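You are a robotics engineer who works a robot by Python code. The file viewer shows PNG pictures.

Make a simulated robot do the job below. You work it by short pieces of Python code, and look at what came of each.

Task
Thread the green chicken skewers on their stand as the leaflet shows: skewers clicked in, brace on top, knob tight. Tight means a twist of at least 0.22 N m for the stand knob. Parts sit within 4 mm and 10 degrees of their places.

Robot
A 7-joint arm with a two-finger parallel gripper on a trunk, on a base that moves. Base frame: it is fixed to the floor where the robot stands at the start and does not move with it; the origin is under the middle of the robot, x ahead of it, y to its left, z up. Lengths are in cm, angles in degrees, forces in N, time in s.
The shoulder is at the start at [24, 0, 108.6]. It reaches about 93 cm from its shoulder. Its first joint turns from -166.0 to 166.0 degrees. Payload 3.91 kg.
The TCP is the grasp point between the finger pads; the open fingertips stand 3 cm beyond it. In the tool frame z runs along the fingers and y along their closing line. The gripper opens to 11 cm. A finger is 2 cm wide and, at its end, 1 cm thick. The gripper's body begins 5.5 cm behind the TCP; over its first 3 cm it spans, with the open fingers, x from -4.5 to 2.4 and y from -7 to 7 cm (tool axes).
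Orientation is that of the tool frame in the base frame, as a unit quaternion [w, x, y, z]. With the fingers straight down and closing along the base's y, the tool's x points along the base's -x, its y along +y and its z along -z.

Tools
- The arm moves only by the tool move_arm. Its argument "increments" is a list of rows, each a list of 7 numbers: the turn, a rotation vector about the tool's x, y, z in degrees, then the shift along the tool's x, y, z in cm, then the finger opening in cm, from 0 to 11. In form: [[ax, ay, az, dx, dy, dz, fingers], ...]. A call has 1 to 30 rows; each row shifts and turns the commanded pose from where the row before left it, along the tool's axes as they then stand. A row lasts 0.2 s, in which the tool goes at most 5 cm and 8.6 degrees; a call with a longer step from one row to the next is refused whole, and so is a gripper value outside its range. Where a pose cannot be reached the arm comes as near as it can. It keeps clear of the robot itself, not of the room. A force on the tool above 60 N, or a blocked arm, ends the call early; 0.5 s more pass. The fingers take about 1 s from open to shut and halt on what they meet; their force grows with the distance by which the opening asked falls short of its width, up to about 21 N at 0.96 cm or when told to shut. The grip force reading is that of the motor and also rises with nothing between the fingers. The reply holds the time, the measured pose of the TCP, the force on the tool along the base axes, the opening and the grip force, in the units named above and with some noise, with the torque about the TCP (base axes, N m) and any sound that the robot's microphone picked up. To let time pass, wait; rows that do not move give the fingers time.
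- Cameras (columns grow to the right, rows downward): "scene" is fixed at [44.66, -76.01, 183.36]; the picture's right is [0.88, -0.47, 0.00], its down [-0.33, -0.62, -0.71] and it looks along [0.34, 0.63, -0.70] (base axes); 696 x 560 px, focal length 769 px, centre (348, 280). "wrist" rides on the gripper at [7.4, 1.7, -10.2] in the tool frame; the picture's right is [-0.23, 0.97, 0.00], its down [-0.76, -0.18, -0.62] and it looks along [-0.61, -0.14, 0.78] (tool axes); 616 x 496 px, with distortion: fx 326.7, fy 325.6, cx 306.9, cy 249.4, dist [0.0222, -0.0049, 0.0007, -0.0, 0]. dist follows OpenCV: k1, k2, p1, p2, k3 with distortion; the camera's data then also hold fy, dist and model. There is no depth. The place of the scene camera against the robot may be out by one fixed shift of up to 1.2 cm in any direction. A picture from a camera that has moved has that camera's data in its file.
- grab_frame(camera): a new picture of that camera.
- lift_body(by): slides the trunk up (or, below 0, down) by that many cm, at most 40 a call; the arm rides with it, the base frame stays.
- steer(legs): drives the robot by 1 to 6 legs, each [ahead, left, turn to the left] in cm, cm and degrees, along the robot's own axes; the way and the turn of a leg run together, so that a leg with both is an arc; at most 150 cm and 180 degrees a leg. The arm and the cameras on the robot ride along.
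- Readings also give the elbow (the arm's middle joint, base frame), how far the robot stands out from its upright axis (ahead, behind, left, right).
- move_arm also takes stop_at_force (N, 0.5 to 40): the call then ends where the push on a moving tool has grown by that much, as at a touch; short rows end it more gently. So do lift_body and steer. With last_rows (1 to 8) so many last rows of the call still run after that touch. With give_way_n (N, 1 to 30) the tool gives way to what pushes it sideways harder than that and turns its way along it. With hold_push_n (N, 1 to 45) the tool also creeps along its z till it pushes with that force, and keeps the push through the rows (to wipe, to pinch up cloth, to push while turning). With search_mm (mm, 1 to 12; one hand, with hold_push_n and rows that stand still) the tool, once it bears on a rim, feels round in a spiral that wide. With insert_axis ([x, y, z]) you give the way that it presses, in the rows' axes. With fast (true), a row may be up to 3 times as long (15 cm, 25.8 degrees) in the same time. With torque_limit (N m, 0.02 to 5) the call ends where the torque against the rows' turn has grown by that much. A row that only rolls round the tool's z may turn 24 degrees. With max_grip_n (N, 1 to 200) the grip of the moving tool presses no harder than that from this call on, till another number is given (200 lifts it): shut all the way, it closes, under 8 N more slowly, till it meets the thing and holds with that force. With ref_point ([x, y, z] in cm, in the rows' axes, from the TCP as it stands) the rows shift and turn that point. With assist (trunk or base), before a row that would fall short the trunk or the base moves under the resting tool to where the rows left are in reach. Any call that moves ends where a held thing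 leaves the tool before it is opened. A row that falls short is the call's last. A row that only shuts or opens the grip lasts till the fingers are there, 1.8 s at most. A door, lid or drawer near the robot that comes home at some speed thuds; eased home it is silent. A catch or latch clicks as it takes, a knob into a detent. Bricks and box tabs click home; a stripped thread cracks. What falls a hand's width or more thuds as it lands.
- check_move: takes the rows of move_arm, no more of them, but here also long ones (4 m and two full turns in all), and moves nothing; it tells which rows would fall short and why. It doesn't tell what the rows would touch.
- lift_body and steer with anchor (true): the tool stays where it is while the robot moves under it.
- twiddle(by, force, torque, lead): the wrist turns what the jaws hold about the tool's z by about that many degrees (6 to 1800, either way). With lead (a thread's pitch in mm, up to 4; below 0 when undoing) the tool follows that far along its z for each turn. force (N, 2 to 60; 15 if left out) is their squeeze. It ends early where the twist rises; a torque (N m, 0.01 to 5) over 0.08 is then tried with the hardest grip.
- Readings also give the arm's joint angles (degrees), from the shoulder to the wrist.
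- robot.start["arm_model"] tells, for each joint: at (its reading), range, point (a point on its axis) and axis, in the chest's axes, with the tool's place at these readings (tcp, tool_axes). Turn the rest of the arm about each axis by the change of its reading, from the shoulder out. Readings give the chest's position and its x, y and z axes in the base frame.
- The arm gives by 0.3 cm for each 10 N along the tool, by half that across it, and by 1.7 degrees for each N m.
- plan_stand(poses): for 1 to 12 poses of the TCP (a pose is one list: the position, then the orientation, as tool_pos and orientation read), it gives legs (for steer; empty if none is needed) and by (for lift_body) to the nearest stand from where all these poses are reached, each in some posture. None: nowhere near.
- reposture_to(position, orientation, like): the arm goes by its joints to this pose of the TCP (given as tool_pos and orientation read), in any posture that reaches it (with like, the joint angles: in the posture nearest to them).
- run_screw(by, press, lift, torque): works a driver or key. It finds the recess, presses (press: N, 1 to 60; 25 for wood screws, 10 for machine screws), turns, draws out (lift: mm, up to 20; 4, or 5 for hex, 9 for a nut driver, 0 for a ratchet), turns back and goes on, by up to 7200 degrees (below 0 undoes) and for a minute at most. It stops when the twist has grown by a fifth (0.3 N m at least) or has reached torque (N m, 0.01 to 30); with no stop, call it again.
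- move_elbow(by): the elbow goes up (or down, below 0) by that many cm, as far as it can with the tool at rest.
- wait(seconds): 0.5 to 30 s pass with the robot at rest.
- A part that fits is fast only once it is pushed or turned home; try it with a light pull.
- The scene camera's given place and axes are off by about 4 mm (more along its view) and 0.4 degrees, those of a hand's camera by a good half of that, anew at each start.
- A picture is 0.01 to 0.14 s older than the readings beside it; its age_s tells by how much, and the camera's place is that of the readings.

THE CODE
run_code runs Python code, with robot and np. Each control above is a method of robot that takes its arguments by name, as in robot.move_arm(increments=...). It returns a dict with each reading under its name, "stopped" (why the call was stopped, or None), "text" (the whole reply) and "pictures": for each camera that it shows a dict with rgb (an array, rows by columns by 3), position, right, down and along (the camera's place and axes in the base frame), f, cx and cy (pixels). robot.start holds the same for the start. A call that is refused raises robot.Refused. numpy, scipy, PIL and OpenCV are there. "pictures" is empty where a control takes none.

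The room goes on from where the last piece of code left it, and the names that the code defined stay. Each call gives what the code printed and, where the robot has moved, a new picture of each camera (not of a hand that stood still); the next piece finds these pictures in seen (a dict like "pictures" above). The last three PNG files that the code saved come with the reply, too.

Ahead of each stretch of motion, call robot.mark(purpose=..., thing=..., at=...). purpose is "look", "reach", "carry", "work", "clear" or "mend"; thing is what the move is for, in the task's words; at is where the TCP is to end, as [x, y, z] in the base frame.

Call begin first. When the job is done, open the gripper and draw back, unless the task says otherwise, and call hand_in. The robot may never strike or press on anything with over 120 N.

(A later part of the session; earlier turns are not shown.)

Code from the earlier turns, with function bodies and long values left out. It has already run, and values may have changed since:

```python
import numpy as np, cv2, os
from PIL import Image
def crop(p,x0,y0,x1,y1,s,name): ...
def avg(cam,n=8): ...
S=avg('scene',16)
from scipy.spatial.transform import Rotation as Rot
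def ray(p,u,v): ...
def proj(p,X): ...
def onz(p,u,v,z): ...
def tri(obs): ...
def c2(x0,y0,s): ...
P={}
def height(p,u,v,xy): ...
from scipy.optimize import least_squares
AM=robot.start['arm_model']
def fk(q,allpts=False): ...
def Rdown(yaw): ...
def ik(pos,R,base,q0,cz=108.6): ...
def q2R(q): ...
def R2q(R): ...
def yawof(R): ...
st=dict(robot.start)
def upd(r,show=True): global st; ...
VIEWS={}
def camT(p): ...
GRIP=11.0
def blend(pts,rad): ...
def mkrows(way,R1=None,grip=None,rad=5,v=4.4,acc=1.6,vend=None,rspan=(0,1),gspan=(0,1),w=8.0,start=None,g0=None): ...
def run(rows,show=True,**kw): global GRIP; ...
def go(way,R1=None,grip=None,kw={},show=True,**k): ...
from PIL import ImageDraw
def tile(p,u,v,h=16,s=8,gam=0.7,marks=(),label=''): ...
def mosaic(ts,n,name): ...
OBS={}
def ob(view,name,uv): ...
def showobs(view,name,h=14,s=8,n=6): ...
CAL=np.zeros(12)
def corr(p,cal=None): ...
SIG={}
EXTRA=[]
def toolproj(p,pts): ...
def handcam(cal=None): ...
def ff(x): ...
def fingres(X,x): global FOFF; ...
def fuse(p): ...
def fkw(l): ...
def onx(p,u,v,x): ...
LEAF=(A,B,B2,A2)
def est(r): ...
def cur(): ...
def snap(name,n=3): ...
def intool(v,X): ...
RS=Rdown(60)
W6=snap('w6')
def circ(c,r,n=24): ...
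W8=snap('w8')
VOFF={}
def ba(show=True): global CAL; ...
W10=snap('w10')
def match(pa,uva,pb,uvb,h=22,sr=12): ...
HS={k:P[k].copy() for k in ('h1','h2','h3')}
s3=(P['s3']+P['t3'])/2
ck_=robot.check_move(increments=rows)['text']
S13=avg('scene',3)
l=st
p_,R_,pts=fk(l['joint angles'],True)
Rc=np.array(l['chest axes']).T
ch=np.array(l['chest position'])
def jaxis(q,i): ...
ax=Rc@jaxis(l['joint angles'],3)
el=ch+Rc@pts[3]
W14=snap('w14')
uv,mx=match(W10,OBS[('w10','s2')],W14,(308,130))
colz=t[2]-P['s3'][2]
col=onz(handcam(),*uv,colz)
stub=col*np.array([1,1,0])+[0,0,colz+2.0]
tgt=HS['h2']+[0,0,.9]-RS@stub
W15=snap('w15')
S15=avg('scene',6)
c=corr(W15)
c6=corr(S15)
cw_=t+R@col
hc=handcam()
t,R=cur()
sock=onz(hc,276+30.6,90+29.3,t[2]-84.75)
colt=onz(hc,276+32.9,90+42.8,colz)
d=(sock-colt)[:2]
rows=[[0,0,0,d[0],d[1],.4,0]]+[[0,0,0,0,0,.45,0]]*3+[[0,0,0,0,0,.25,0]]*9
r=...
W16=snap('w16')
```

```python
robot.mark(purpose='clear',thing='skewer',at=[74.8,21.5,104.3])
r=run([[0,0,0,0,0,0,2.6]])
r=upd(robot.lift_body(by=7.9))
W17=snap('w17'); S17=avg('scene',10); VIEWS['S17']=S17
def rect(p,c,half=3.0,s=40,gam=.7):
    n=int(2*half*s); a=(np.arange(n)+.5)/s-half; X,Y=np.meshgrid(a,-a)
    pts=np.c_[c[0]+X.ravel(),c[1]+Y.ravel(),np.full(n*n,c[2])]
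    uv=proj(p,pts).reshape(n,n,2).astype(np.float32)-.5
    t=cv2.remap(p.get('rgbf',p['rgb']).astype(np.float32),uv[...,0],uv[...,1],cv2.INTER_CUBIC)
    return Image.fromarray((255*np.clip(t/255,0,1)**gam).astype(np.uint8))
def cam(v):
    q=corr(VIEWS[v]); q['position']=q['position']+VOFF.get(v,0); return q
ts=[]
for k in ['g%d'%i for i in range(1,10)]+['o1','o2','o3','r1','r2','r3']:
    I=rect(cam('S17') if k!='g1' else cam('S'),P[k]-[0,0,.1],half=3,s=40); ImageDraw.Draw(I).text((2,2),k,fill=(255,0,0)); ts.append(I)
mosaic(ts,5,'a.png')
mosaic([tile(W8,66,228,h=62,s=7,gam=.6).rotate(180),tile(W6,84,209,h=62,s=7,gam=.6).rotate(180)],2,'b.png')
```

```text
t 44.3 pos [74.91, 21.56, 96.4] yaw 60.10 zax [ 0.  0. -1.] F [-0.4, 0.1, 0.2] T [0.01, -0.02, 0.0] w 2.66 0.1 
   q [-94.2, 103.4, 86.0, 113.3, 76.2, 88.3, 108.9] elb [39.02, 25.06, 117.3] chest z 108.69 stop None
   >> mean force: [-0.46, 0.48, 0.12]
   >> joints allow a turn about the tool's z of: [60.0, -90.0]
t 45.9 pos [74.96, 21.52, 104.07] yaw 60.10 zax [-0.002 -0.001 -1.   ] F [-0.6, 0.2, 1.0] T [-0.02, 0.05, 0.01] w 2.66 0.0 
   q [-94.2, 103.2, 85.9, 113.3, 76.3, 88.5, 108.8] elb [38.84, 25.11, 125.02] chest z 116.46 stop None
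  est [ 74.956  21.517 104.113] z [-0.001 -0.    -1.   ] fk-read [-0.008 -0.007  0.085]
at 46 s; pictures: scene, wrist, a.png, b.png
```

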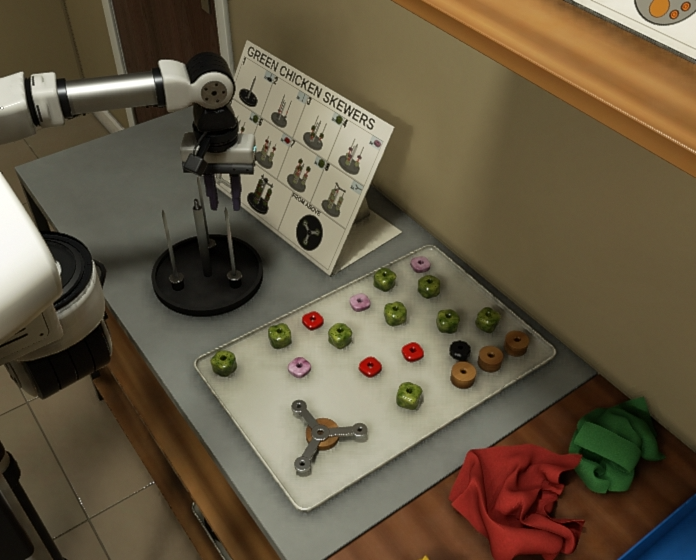

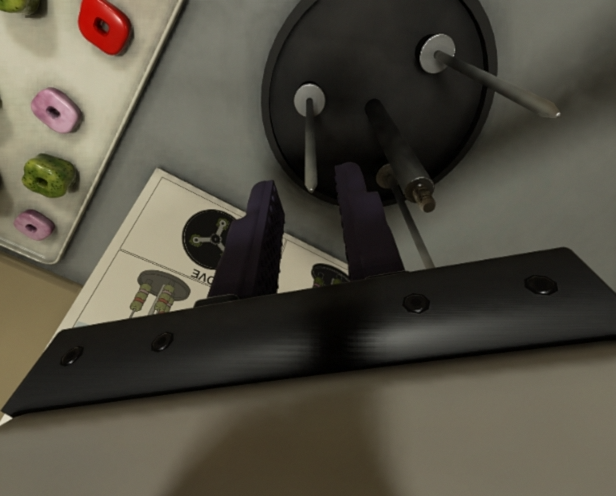

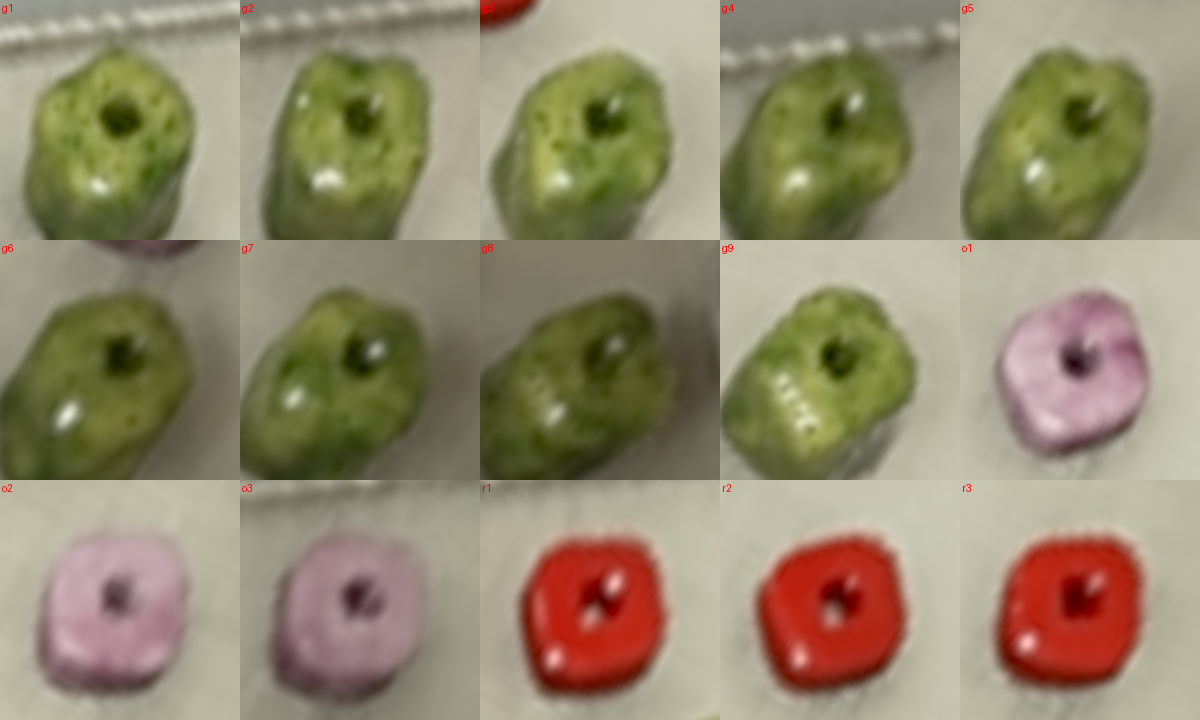

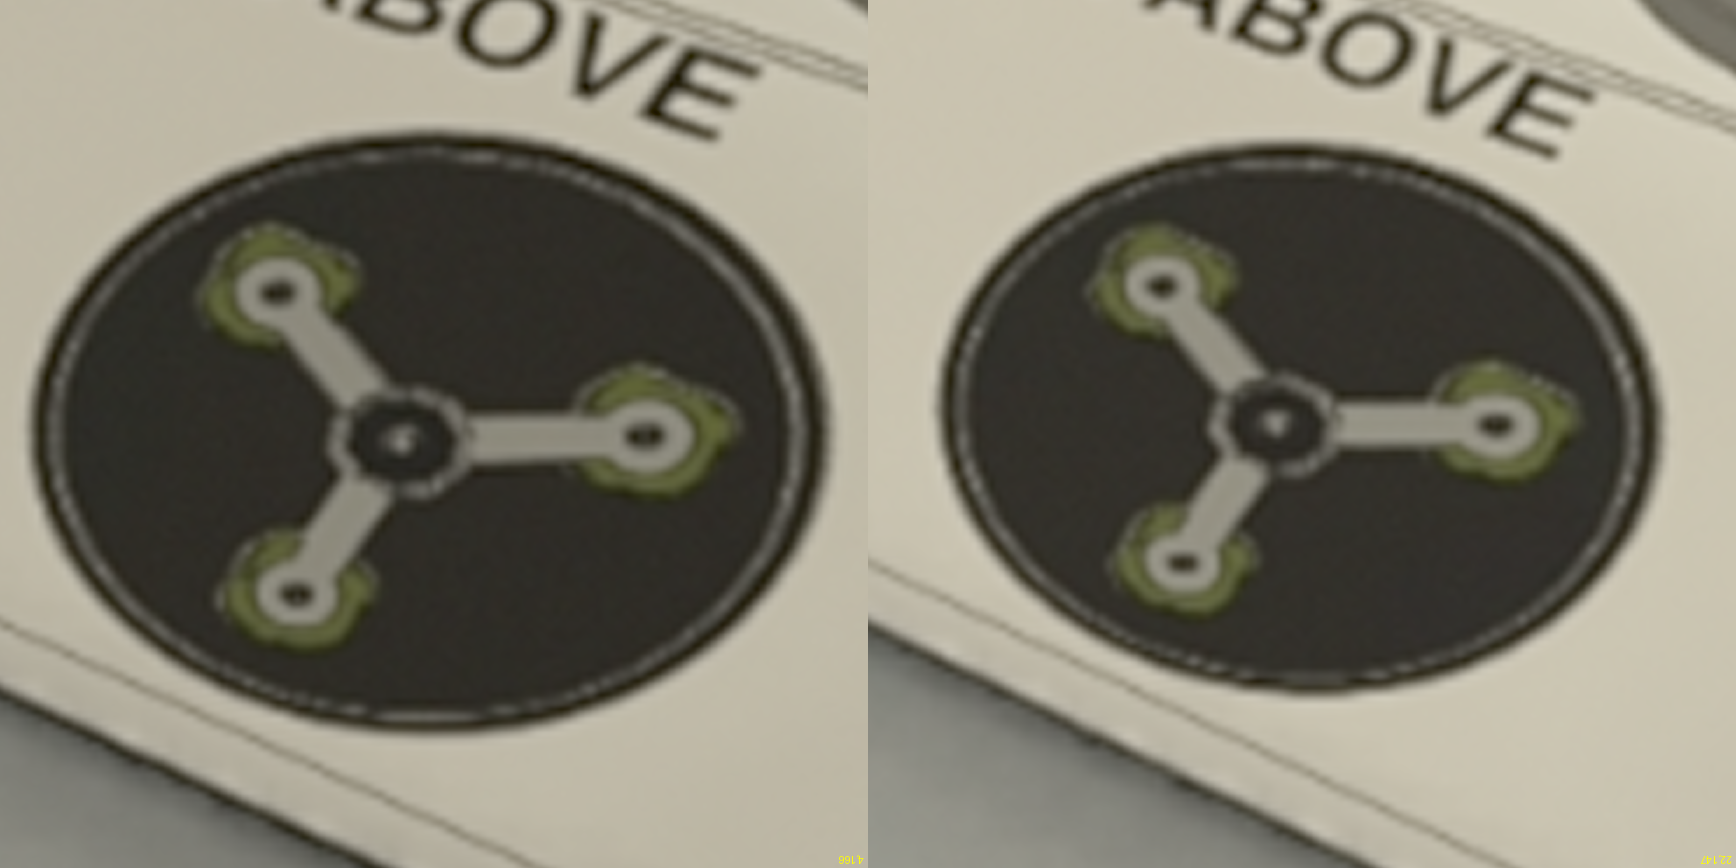

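```python
VIEWS['w17']=W17
def visible(v,X):
    p=cam(v); u,w=proj(p,X); z=(X-p['position'])@p['along']
    return z>0 and 12<u<604 and 12<w<330-u*0.145
ts=[]
for k in ['g%d'%i for i in range(1,10)]+['o1','o2','o3','r1','r2','r3']:
    cand=[]
    for v in VIEWS:
        if v[0]=='w' and visible(v,P[k]):
            p=cam(v); d=p['position']-P[k]; cand.append((np.linalg.norm(d)/(d[2]/np.linalg.norm(d))**2,v))
    cand.sort(); vs=[v for _,v in cand if v not in('w4','w10','w14','w16')][:2]
    for v in (vs+['S','S'])[:2]:
        I=rect(cam(v),P[k]-[0,0,.05],half=2.8,s=40); d=ImageDraw.Draw(I); d.text((2,2),k+' '+v,fill=(255,0,0)); d.line([108,112,116,112],fill=(0,255,255)); d.line([112,108,112,116],fill=(0,255,255)); ts.append(I)
mosaic(ts,6,'a.png')
for k,h in (('k1','h1'),('k2','h2'),('k3','h3')): P[k]=np.r_[P[h][:2],100.7]
ts=[]
for v,k in (('w17','k1'),('w17','k2'),('w17','ptop'),('S17','k1'),('S17','k2'),('S13','k3')):
    VIEWS['S13']=S13; uv=proj(cam(v),P[k]); ts.append(tile(VIEWS[v],*uv,h=16,s=12,marks=[uv],label=v+k))
for v,k in (('w17','h1'),('w17','h2'),('w15','h1')):
    uv=proj(cam(v),P[k]+[0,0,.33]); ts.append(tile(VIEWS[v],*uv,h=24,s=8,marks=[uv],label=v+k))
mosaic(ts,3,'b.png')
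```

```text
at 46 s; pictures: a.png, b.png
```

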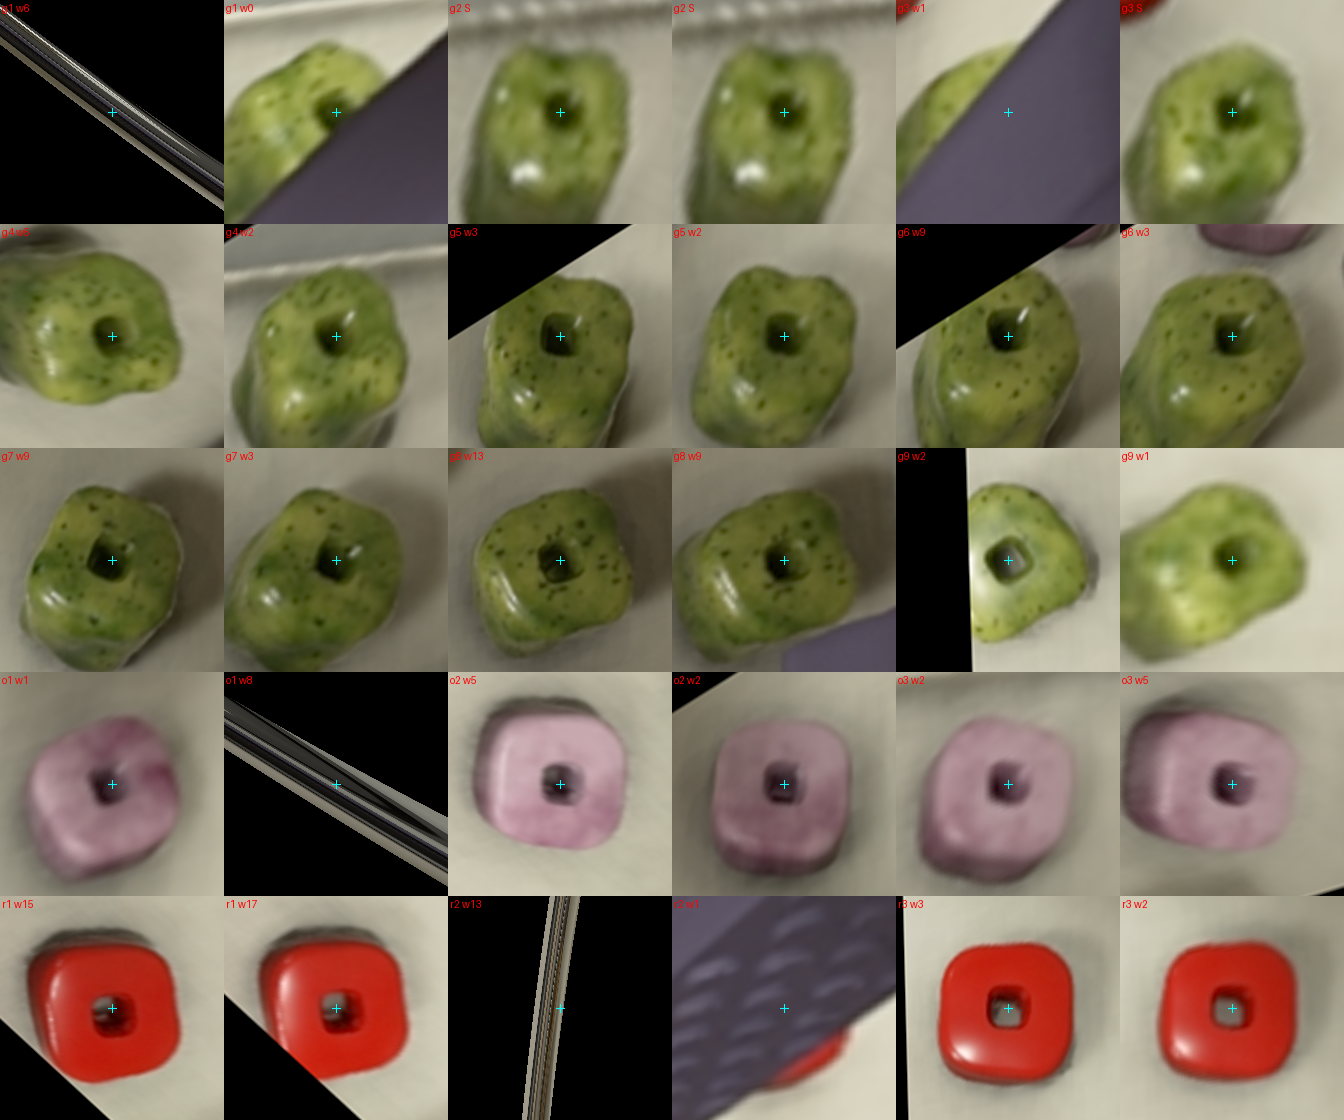

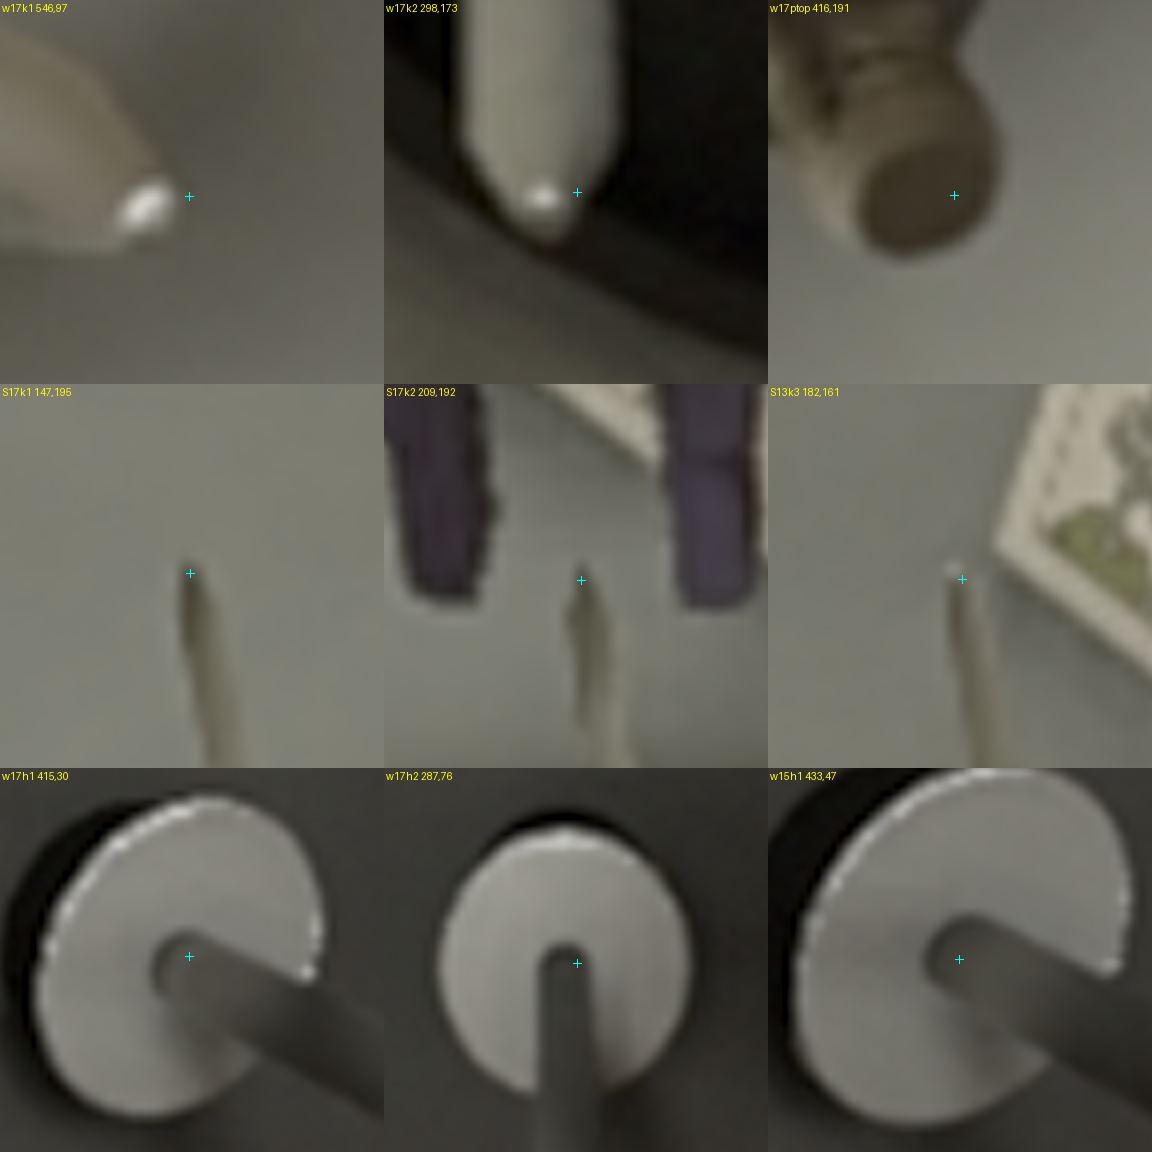

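```python
ob('w17','k1',(558.7,114.7)); ob('w17','k2',(311.5,191.3)); ob('w17','ptop',(429.1,207.7))
ob('S17','k1',(162.75,210.1)); ob('S17','k2',(225.5,207.3)); ob('S13','k3',(197.5,176.3))
for k in (('S17','k1'),('S17','k2'),('S13','k3')): SIG[k]=.5
ob('w17','c1',(437.6,54)); ob('w17','c2',(309.6,101)); P['c1']=P['h1']+[0,0,.33]; P['c2']=P['h2']+[0,0,.33]
def standres(X,x):
    res=[]
    for i in '12': res+=list((X['c'+i]-X['h'+i]-[0,0,.33])/np.array([.04,.04,.1]))
    for i in '123': res+=list((X['k'+i]-X['h'+i])[:2]/.1)+[(X['k'+i][2]-X['k1'][2])/.03,(np.linalg.norm((X['h'+i]-X['ptop'])[:2])-6)/.03]
    return res
EXTRA.append(standres)
ba(False)
for k in ('k1','k2','k3','h1','h2','h3','ptop','psh'): print(k,P[k])
print(CAL,{v:VOFF[v].round(2).tolist() for v in VOFF})
from scipy.ndimage import map_coordinates, gaussian_filter
def edgepts(p,pc,cen,Rr,z0,z1,fingw):
    # outer silhouette of the dish
    g=gaussian_filter(cv2.cvtColor(p['rgbf'].astype(np.float32),cv2.COLOR_RGB2GRAY),0.6); out=[]
    for a in np.radians(np.arange(0,360,3)):
        n=np.array([np.cos(a),np.sin(a),0]); X=np.r_[cen,0]+Rr*n
        z=z0 if (pc['position']-X)@n>0 else z1; X[2]=z
        rs=np.linspace(-.6,.6,49); uv=proj(pc,X+rs[:,None]*n)
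        if uv.min()<3 or uv[:,0].max()>612 or uv[:,1].max()>490: continue
        if fingw is not None and 'dist' in p:
            u,v=uv[24]
            if v>322-u*.145: continue
            if v>fingw[2] and fingw[0]<u<fingw[1]: continue
        pr=map_coordinates(g,[uv[:,1]-.5,uv[:,0]-.5],order=1); d=np.gradient(pr); i=np.argmax(d)
        if i<4 or i>44 or pr[i+4:].mean()<1.5*pr[:i-3].mean()+4: continue
        w=np.clip(d[i-4:i+5]-0.4*d[i],0,None); ri=(rs[i-4:i+5]*w).sum()/w.sum()
        out.append((a,z,proj(pc,X+ri*n)))
    return out
def dishfit(views,cen,prm,free=False):
    cen=np.array(cen,float); prm=np.array(prm,float)
    for it in range(2):
        E=[(pc,edgepts(p,pc,cen,*prm,fw)) for p,pc,fw in views]
        def f(x):
            pr=x[2:] if free else prm; res=[]
            for pc,e in E:
                for a,z,uv in e:
                    X=onz(pc,*uv,pr[1] if z==prm[1] else pr[2]); res.append(np.linalg.norm(X[:2]-x[:2])-pr[0])
            return np.array(res)
        s=least_squares(f,np.r_[cen,prm] if free else cen,loss='soft_l1',f_scale=.03); cen=s.x[:2]
        if free: prm=s.x[2:]
    return cen,prm,np.median(np.abs(s.fun)),len(s.fun)
vs=[(VIEWS[v],cam(v),(225,400,150)) for v in ('w5','w6','w11','w15','w17')]
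cen,DP,e,n=dishfit(vs,P['ptop'][:2],[10.1,81.9,83.4],True); print(cen,DP,e,n)
for v in ('w5','w6','w7','w11','w12','w15','w16','w17'): print(v,dishfit([(VIEWS[v],corr(VIEWS[v]),(225,400,150))],cen,DP)[::2],VOFF.get(v))
```

```text
k1 [ 65.352  25.863 100.781]
k2 [ 74.808  21.656 100.786]
k3 [ 73.719  31.982 100.782]
h1 [65.319 25.919 84.649]
h2 [74.783 21.627 84.651]
h3 [73.76  31.962 84.649]
ptop [ 71.3    26.503 100.35 ]
psh [71.288 26.498 98.563]
[ 0.169  0.813  0.871 -0.001  0.24  -0.389 -0.003  0.3    0.096 -0.012
 -0.203 -0.036] {'w0': [0.0, -0.01, -0.0], 'w1': [-0.01, 0.03, 0.01], 'w2': [-0.1, -0.02, -0.02], 'w3': [0.02, -0.01, -0.0], 'w4': [0.03, 0.02, 0.01], 'w5': [0.07, -0.02, -0.02], 'w6': [-0.05, -0.01, -0.01], 'w10': [0.01, -0.0, 0.0], 'w11': [0.02, -0.01, 0.0], 'w14': [0.01, -0.01, 0.0], 'w15': [0.02, 0.04, 0.01], 'w17': [-0.08, 0.01, 0.01]}
[71.313 26.512] [10.168 82.467 83.753] 0.027387548098106507 271
w5 (array([71.213, 26.538]), np.float64(0.0066317059600562445)) [ 0.071 -0.02  -0.018]
w6 (array([71.408, 26.501]), np.float64(0.007510126921305371)) [-0.055 -0.009 -0.007]
w7 (array([71.377, 26.581]), np.float64(0.01585609748793715)) None
w11 (array([71.273, 26.607]), np.float64(0.01572223198669498)) [ 0.021 -0.008  0.003]
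w12 (array([71.223, 26.534]), np.float64(0.010030646796000298)) None
w15 (array([71.257, 26.439]), np.float64(0.014066948653434608)) [0.02  0.044 0.013]
w16 (array([71.336, 26.476]), np.float64(0.01881668161189065)) None
w17 (array([71.396, 26.482]), np.float64(0.007907062736864923)) [-0.078  0.009  0.007]
at 46 s; pictures: none, as the robot has not moved
```

```python
CEN=np.array([71.305,26.505]); ANG=dict(k3=65.7,k2=-54.3,k1=185.7); ZTIP=100.8; ZCOL=85.0
def tips(cen=None):
    cen=CEN if cen is None else cen
    return {k:np.r_[cen+6*np.array([np.cos(np.radians(a)),np.sin(np.radians(a))]),ZTIP] for k,a in ANG.items()}
STACK={k:ZCOL for k in ANG}
ONTRAY=['g%d'%i for i in range(1,10)]+['o1','o2','o3','r1','r2','r3','knob']
def obstacles(skip=()):
    O=[]
    for k,t in tips().items():
        if k in skip: O.append(('tip'+k,t[None]+[0,0,0],0.)); continue
        O.append((k,np.array([np.r_[t[:2],z] for z in np.arange(85,ZTIP+.01,.395)]),.3))
        if STACK[k]>ZCOL+.5: O.append(('st'+k,np.concatenate([circ(np.r_[t[:2],z],2.1,12) for z in np.linspace(85,STACK[k],6)]),0.))
    O.append(('post',np.array([np.r_[CEN,z] for z in np.arange(84,99.8,.395)]),.7))
    A,B,B2,A2=LEAF
    O.append(('leaf',np.array([A+(B-A)*u+(A2-A)*v for u in np.linspace(0,1,30) for v in np.linspace(0,1,30)]),.2))
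    w0=np.array([120.2,-15.4,0]); wd=np.array([-6.48,43.3,0])/43.8
    O.append(('wall',np.array([w0+wd*u+[0,0,z] for u in np.arange(-12,40,1.) for z in np.arange(83,130,2.)]),0.))
    for k in ONTRAY:
        if k not in skip: O.append((k,np.r_[circ(P[k],2.0,16),[P[k]]],0.))
    for k in ('s1','s2','s3'): O.append((k,circ(P[k]-[0,0,.3],1.9,16),0.))
    if 'brace' not in skip:
        for k in ('b0','b1','b2','b3'): O.append((k,circ(P[k],1.3,10),0.))
    return O
def boxes(w,held=None):
    Bx=[('body',[-4.5,-7,-8.5],[2.4,7,-5.5]),('up',[-6.5,-7,-14],[4.5,7,-8.5]),('wr',[-6,-6,-26],[6,6,-14]),('cam',[5,-1.5,-15],[12,5,-8.5])]
    for s in (1,-1):
        a=sorted([s*w/2,s*(w/2+1.05)]); Bx.append(('f',[-1.05,a[0],1],[1.05,a[1],3.05]))
        a=sorted([s*w/2,s*(w/2+1.9)]); Bx.append(('f',[-1.4,a[0],-5.5],[1.4,a[1],1]))
    if held: Bx.append(('held',[-held[0],-held[0],held[1]],[held[0],held[0],held[2]]))
    return Bx
def clear(rows,skip=(),held=None,w=None):
    p,R=cur(); O=obstacles(skip); best={}; g=st['grip_width']
    for i,r in enumerate(rows):
        for f in (.34,.67,1):
            pp=p+R@np.array(r[3:6])*f; RR=R@Rot.from_rotvec(np.radians(r[:3])*f).as_matrix(); ww=w if w else g+(r[6]-g)*f
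            for n,pts,rad in O:
                L=(pts-pp)@RR
                for bn,a,b in boxes(ww,held):
                    if bn=='held' and n.startswith('tip'): continue
                    d=np.linalg.norm(np.maximum(0,np.maximum(a-L,L-b)),axis=1).min()-rad
                    if d<best.get(n,(9e9,))[0]: best[n]=(round(float(d),2),bn,i)
        p,R,g=pp,RR,r[6]
    return sorted([(v,n) for n,v in best.items()])[:4]
YAW=dict(g1=38,g2=-2,g3=25,g4=15,g5=-5,g6=8,g7=-20,g8=17,g9=33,o1=25,o2=-3,o3=-7,r1=8,r2=20,r3=0)
ZTRAY=82.35
def toolyaw(k): return YAW[k]+90
def reachrows(k,zg,yaw=None,up=True,opening=4.8,via=None):
    t,R=cur(); yaw=toolyaw(k) if yaw is None else yaw
    X=np.r_[P[k][:2],zg]; way=[]; rad=[]
    if up: way.append(np.r_[t[:2],105.6]); rad.append(2.0)
    d=X[:2]-t[:2]; L=np.linalg.norm(d); d/=L
    # stay high until past the stand
    s=max([(q[:2]-t[:2])@d for q in list(tips().values())+[np.r_[CEN,0]] if abs(np.cross(np.r_[d,0],np.r_[q[:2]-t[:2],0])[2])<6]+[0])
    way.append(np.r_[t[:2]+d*min(s+4.5,L-3),105.0]); rad.append(3.0)
    if via is not None: way.append(via); rad.append(4.)
    way+= [X+[0,0,6.0],X]; rad.append(3.5)
    return mkrows(way,Rdown(yaw),opening,rad=rad,rspan=(.15 if up else .05,.85),gspan=(.1,.6))
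def viewgrasp(k,name,yaw):
    W=snap(name); c=corr(W); t,R=cur()
    sq=np.array([[1,1],[1,-1],[-1,-1],[-1,1]]); 
    return W
def recttool(W,z,half=3.2,s=90,marks=(),gam=.7,cen=(0,0)):
    hc=handcam(); n=int(2*half*s); a=(np.arange(n)+.5)/s-half; Y,X=np.meshgrid(a+cen[1],-a+cen[0])
    uv=proj(hc,np.c_[X.ravel(),Y.ravel(),np.full(n*n,z)]).reshape(n,n,2).astype(np.float32)-.5
    t=cv2.remap(W['rgbf'].astype(np.float32),uv[...,0],uv[...,1],cv2.INTER_CUBIC)
    I=Image.fromarray((255*np.clip(t/255,0,1)**gam).astype(np.uint8)); d=ImageDraw.Draw(I)
    for i in np.arange(-3,3.01,.5):
        for j in np.arange(-3,3.01,.5):
            x,y=(half+j)*s,(half-i)*s; q=5 if i==0 and j==0 else 1; d.line([x-q,y,x+q,y],fill=(0,255,255)); d.line([x,y-q,x,y+q],fill=(0,255,255))
    for m in marks:
        x,y=(half+m[1]-cen[1])*s,(half-m[0]+cen[0])*s; d.ellipse([x-4,y-4,x+4,y+4],outline=(255,0,255))
    d.text((2,2),'z=%.2f up=+x right=+y'%z,fill=(255,0,0)); return I
K='g2'; ZG=86.35
rows=reachrows(K,ZG,up=False); print(len(rows),clear(rows,skip=(K,)),robot.check_move(increments=rows)['text'])
```

```text
9 [((0.41, 'f', 1), 'k2'), ((1.45, 'f', 8), 'r1'), ((3.54, 'f', 0), 'post'), ((3.81, 'f', 8), 'g3')] every row is in reach
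at 46 s; pictures: scene, wrist
```

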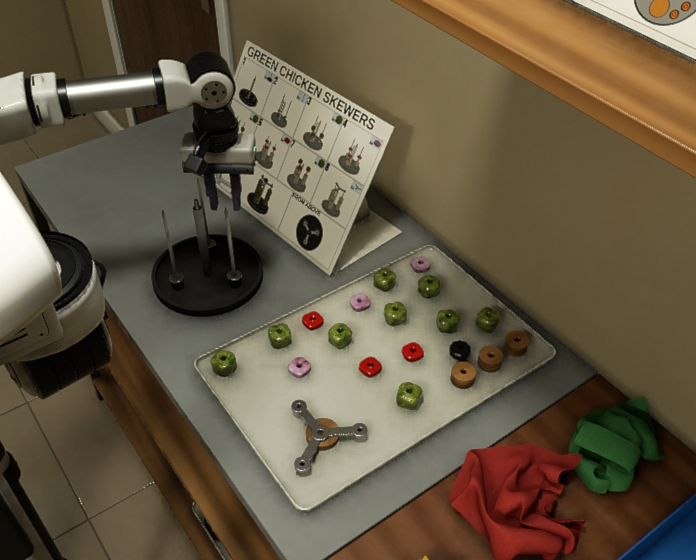

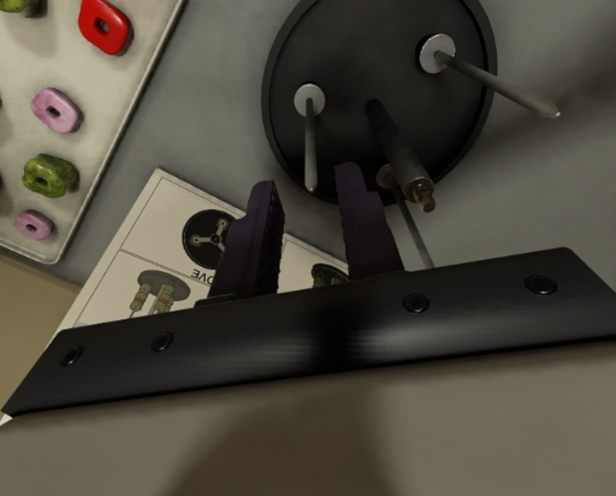

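```python
t,R=cur(); X=np.r_[P[K][:2],ZG]
rows=mkrows([[75.1,20,105.2],[75.4,16.5,104.5],X+[0,0,6],X],Rdown(toolyaw(K)),4.8,rad=[1.5,3,3.5],rspan=(.1,.85),gspan=(.1,.6))
print(len(rows),clear(rows,skip=(K,)))
robot.mark(purpose='reach',thing='green chicken piece',at=X.tolist())
r=run(rows)
W=snap('w18'); t,R=cur()
recttool(W,t[2]-P[K][2],s=130).save('a.png')
```

```text
9 [((0.66, 'f', 1), 'k2'), ((1.45, 'f', 8), 'r1'), ((3.56, 'f', 0), 'post'), ((3.81, 'f', 8), 'g3')]
t 48.0 pos [76.11, 5.73, 86.47] yaw 87.73 zax [-0.001  0.001 -1.   ] F [0.6, 0.7, -0.2] T [0.0, -0.03, 0.02] w 4.75 0.1 
   q [-78.2, 95.3, 108.8, 128.1, 97.6, 72.1, 50.1] elb [48.3, 25.54, 118.75] chest z 116.47 stop None
   >> joints allow a turn about the tool's z of: [120.0, -230.0]
  est [76.183  5.703 86.453] z [-0.001  0.002 -1.   ] fk-read [ 0.146 -0.053 -0.034]
at 48 s; pictures: scene, wrist, a.png
```

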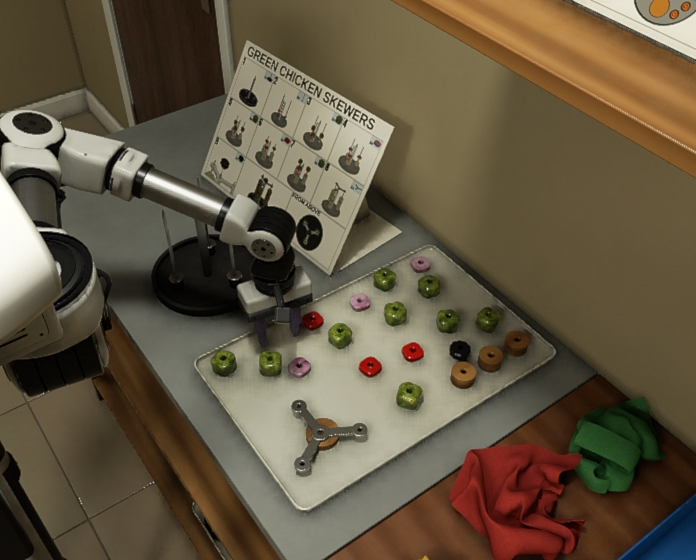

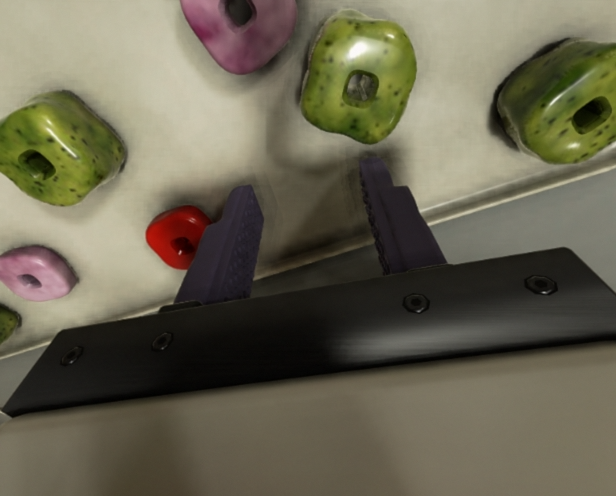

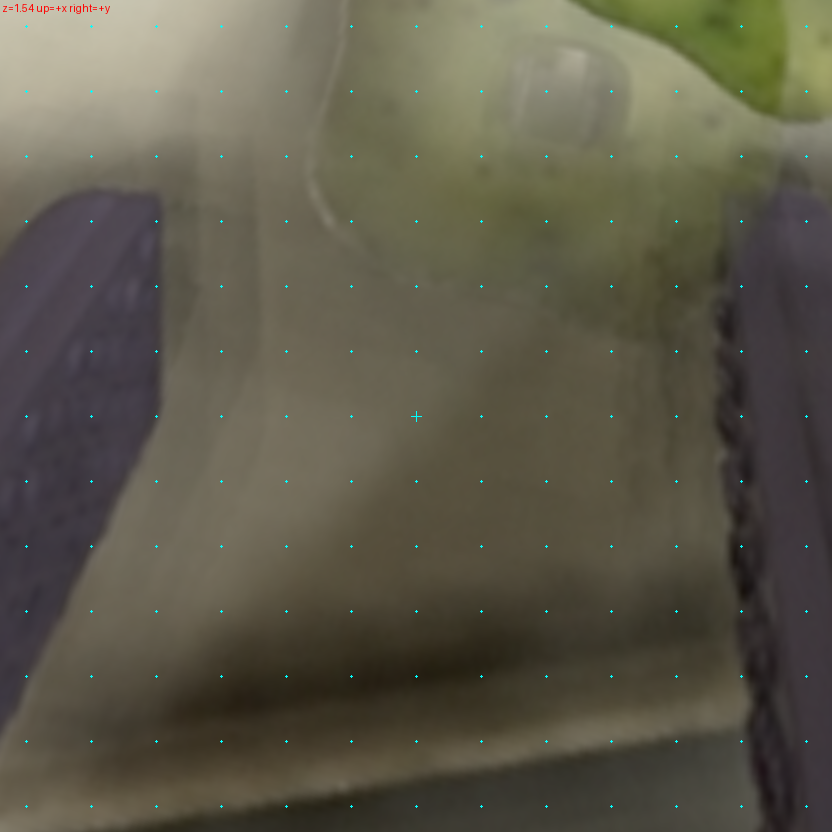

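```python
W=snap('w18'); t,R=cur(); S18=avg('scene',6); VIEWS['S18']=S18
c=corr(W)
g2=onz(c,361,88,P['g2'][2]); print(g2, onz(corr(S18),269,357.5,P['g2'][2]))
def rt(v,k,X=None,half=3.0,s=70):
    X=P[k] if X is None else X
    I=rect(cam(v),X,half=half,s=s); d=ImageDraw.Draw(I); d.text((2,2),k+' '+v,fill=(255,0,0)); m=half*s
    for i in np.arange(-2.5,2.51,.5):
        for j in np.arange(-2.5,2.51,.5):
            x,y=m+i*s,m+j*s; q=5 if i==0 and j==0 else .6; d.line([x-q,y,x+q,y],fill=(0,255,255)); d.line([x,y-q,x,y+q],fill=(0,255,255))
    return I
mosaic([rt('w18','g2',g2),rt('w18','g1'),rt('w18','g3'),rt('w18','o1'),rt('w18','o2'),rt('S18','g2',g2)],3,'a.png')
mosaic([tile(S,280,350,h=40,s=7),tile(S18,280,350,h=40,s=7)],2,'b.png')
```

```text
est [76.183  5.703 86.453] z [-0.001  0.002 -1.   ] fk-read [ 0.146 -0.053 -0.034]
[73.272  1.58  84.912] [72.478  1.167 84.912]
at 48 s; pictures: a.png, b.png
```

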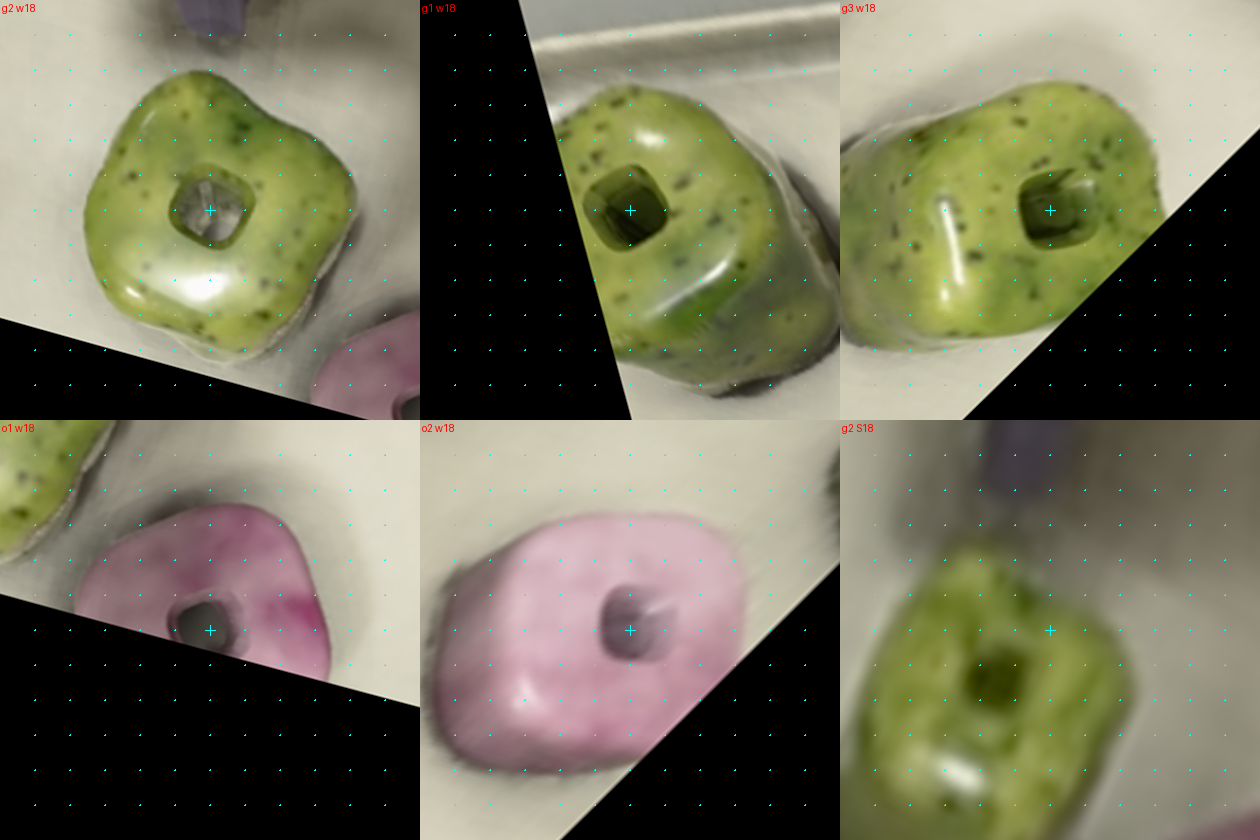

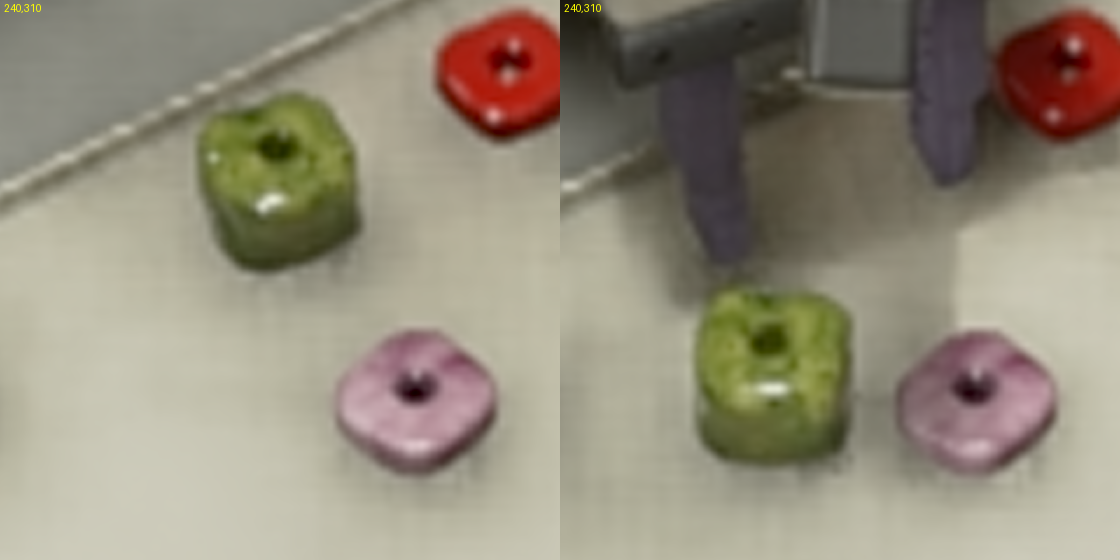

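```python
print(W['age_s'],S18['age_s'])
r=upd(robot.wait(seconds=0.5))
W=snap('w18'); S18=avg('scene',6); VIEWS['S18']=S18
g2=onz(corr(S18),270,358.7,P['g2'][2]); print(g2,W['age_s'],S18['age_s'])
mosaic([rt('w18','g2',g2),rt('S18','g2',g2),rt('w18','g3'),rt('w18','g1')],2,'a.png')
```

```text
0.093 0.074
t 48.6 pos [76.11, 5.73, 86.5] yaw 87.73 zax [-0.001  0.001 -1.   ] F [0.2, -0.5, -0.4] T [-0.02, -0.02, 0.0] w 4.75 0.0 
   q [-78.3, 95.3, 108.8, 128.2, 97.6, 72.1, 50.2] elb [48.3, 25.54, 118.75] chest z 116.47 stop None
   >> mean force: [-0.04, 0.01, 0.45]
  est [76.155  5.701 86.471] z [-0.002  0.001 -1.   ] fk-read [ 0.09  -0.058 -0.058]
[72.519  0.858 84.912] 0.103 0.084
at 49 s; pictures: scene, wrist, a.png
```

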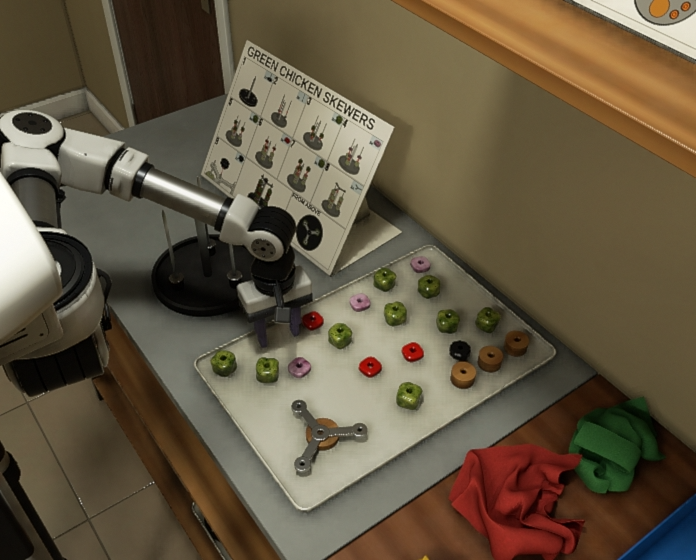

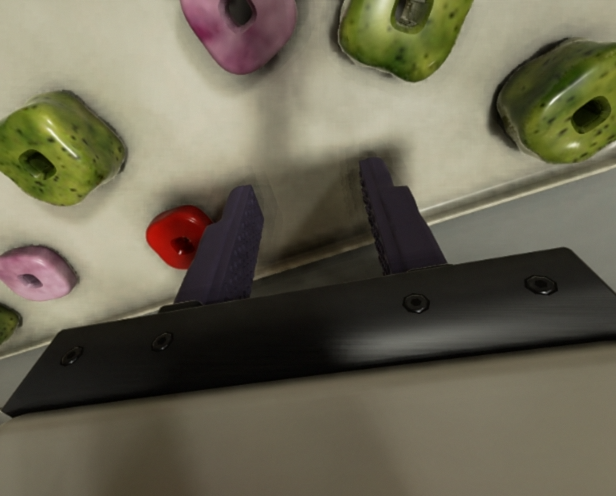

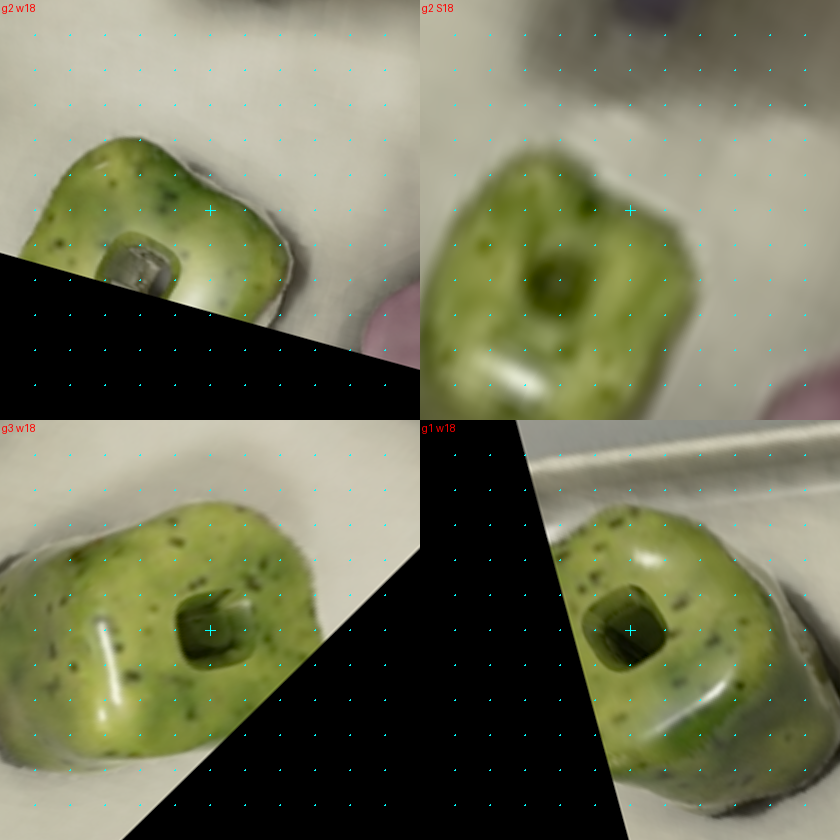

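```python
for k in [k for k in OBS if k[1]=='g2']: del OBS[k]
G2=np.array([71.5,-0.07,84.91]); P['g2']=G2.copy(); YAW.update(g2=-30,g3=11,g1=39)
P['g3'][:2]+=[.1,0]; P['g1'][:2]+=[-.07,.03]
def mkrows(way,R1=None,grip=None,rad=5,v=4.4,acc=1.4,lend=0,vend=1.3,lbeg=0,vbeg=1.6,rspan=(0,1),gspan=(0,1),w=8.0,start=None,g0=None):
    p0,R0=cur() if start is None else start
    g0=GRIP if g0 is None else g0
    if R1 is None: R1=R0
    if grip is None: grip=g0
    C=blend([p0]+list(way),rad); s=np.r_[0,np.cumsum(np.linalg.norm(np.diff(C,axis=0),axis=1))]; L=max(s[-1],1e-6)
    rv=Rot.from_matrix(R0.T@R1).as_rotvec(); ang=np.degrees(np.linalg.norm(rv))
    ss=np.linspace(0,L,400); vv=np.full(400,float(v)); ds=ss[1]
    if ang>1e-3:
        m=(ss/L>=rspan[0]-.03)&(ss/L<=rspan[1]+.03); vv[m]=np.minimum(vv[m],w*L*(rspan[1]-rspan[0])/ang)
    if lend: vv[ss>L-lend]=np.minimum(vv[ss>L-lend],vend)
    if lbeg: vv[ss<lbeg]=np.minimum(vv[ss<lbeg],vbeg)
    Q=np.c_[[np.interp(ss,s,C[:,j]) for j in range(3)]].T; T=np.gradient(Q,ds,axis=0); kap=np.linalg.norm(np.gradient(gaussian_filter(T,(4,0)),ds,axis=0),axis=1)
    vv=np.minimum(vv,np.maximum(1.5,np.sqrt(2.2/np.maximum(kap,1e-6))))
    vv[0]=vv[-1]=.3
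    for i in range(1,400): vv[i]=min(vv[i],np.sqrt(vv[i-1]**2+2*acc*ds))
    for i in range(398,-1,-1): vv[i]=min(vv[i],np.sqrt(vv[i+1]**2+2*acc*ds))
    tt=np.r_[0,np.cumsum(np.diff(ss)/(0.5*(vv[1:]+vv[:-1])))]; n=max(1,int(np.ceil(tt[-1])))
    sk=np.interp(np.linspace(0,tt[-1],n+1)[1:],tt,ss); rows=[]; p,R=p0,R0
    for x in sk:
        pn=np.array([np.interp(x,s,C[:,j]) for j in range(3)])
        fr=np.clip((x/L-rspan[0])/(rspan[1]-rspan[0]),0,1); fg=np.clip((x/L-gspan[0])/(gspan[1]-gspan[0]),0,1)
        Rn=R0@Rot.from_rotvec(rv*fr).as_matrix()
        rows.append([float(z) for z in np.r_[np.degrees(Rot.from_matrix(R.T@Rn).as_rotvec()),R.T@(pn-p),g0+(grip-g0)*fg]]); p,R=pn,Rn
    return rows
K='g3'; t,R=cur(); X=np.r_[P[K][:2],ZG]
rows=mkrows([t+[0,0,5],X+[0,0,5.5],X],Rdown(toolyaw(K)),6.2,rad=[3,2],lend=4,rspan=(.1,.7),gspan=(0,.1))
print(np.round(rows,2),clear(rows,skip=(K,)))
robot.mark(purpose='mend',thing='green chicken piece',at=X.tolist())
r=run(rows)
W=snap('w19'); t,R=cur()
recttool(W,t[2]-P[K][2],s=130).save('a.png')
```

```text
[[ 0.    0.    0.   -0.    0.   -0.97  5.51]
 [ 0.01  0.01 -1.53  0.06 -0.15 -2.27  6.2 ]
 [ 0.02  0.02 -2.66  0.65 -1.36 -1.64  6.2 ]
 [ 0.02  0.02 -3.69  1.51 -2.8  -0.31  6.2 ]
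 [ 0.02  0.02 -3.86  1.78 -2.85 -0.12  6.2 ]
 [ 0.01  0.01 -1.47  1.12 -1.55  0.56  6.2 ]
 [ 0.    0.    0.    0.24 -0.31  1.4   6.2 ]
 [ 0.    0.    0.   -0.   -0.    1.27  6.2 ]
 [ 0.    0.    0.   -0.   -0.    1.27  6.2 ]
 [ 0.    0.    0.   -0.   -0.    0.92  6.2 ]] [((1.62, 'f', 0), 'r1'), ((2.7, 'f', 0), 'g2'), ((3.02, 'f', 9), 'o1'), ((3.18, 'f', 9), 'o2')]
t 51.1 pos [85.75, 0.98, 86.48] yaw 101.12 zax [ 0.003 -0.003 -1.   ] F [0.2, 0.0, 0.3] T [0.01, -0.02, 0.01] w 6.23 0.0 
   q [-61.4, 93.5, 106.7, 114.2, 93.7, 73.1, 34.4] elb [58.66, 22.59, 117.34] chest z 116.47 stop None
   >> joints allow a turn about the tool's z of: [130.0, -210.0]
  est [85.766  1.001 86.477] z [ 0.003 -0.003 -1.   ] fk-read [ 0.032  0.043 -0.005]
at 51 s; pictures: scene, wrist, a.png
```

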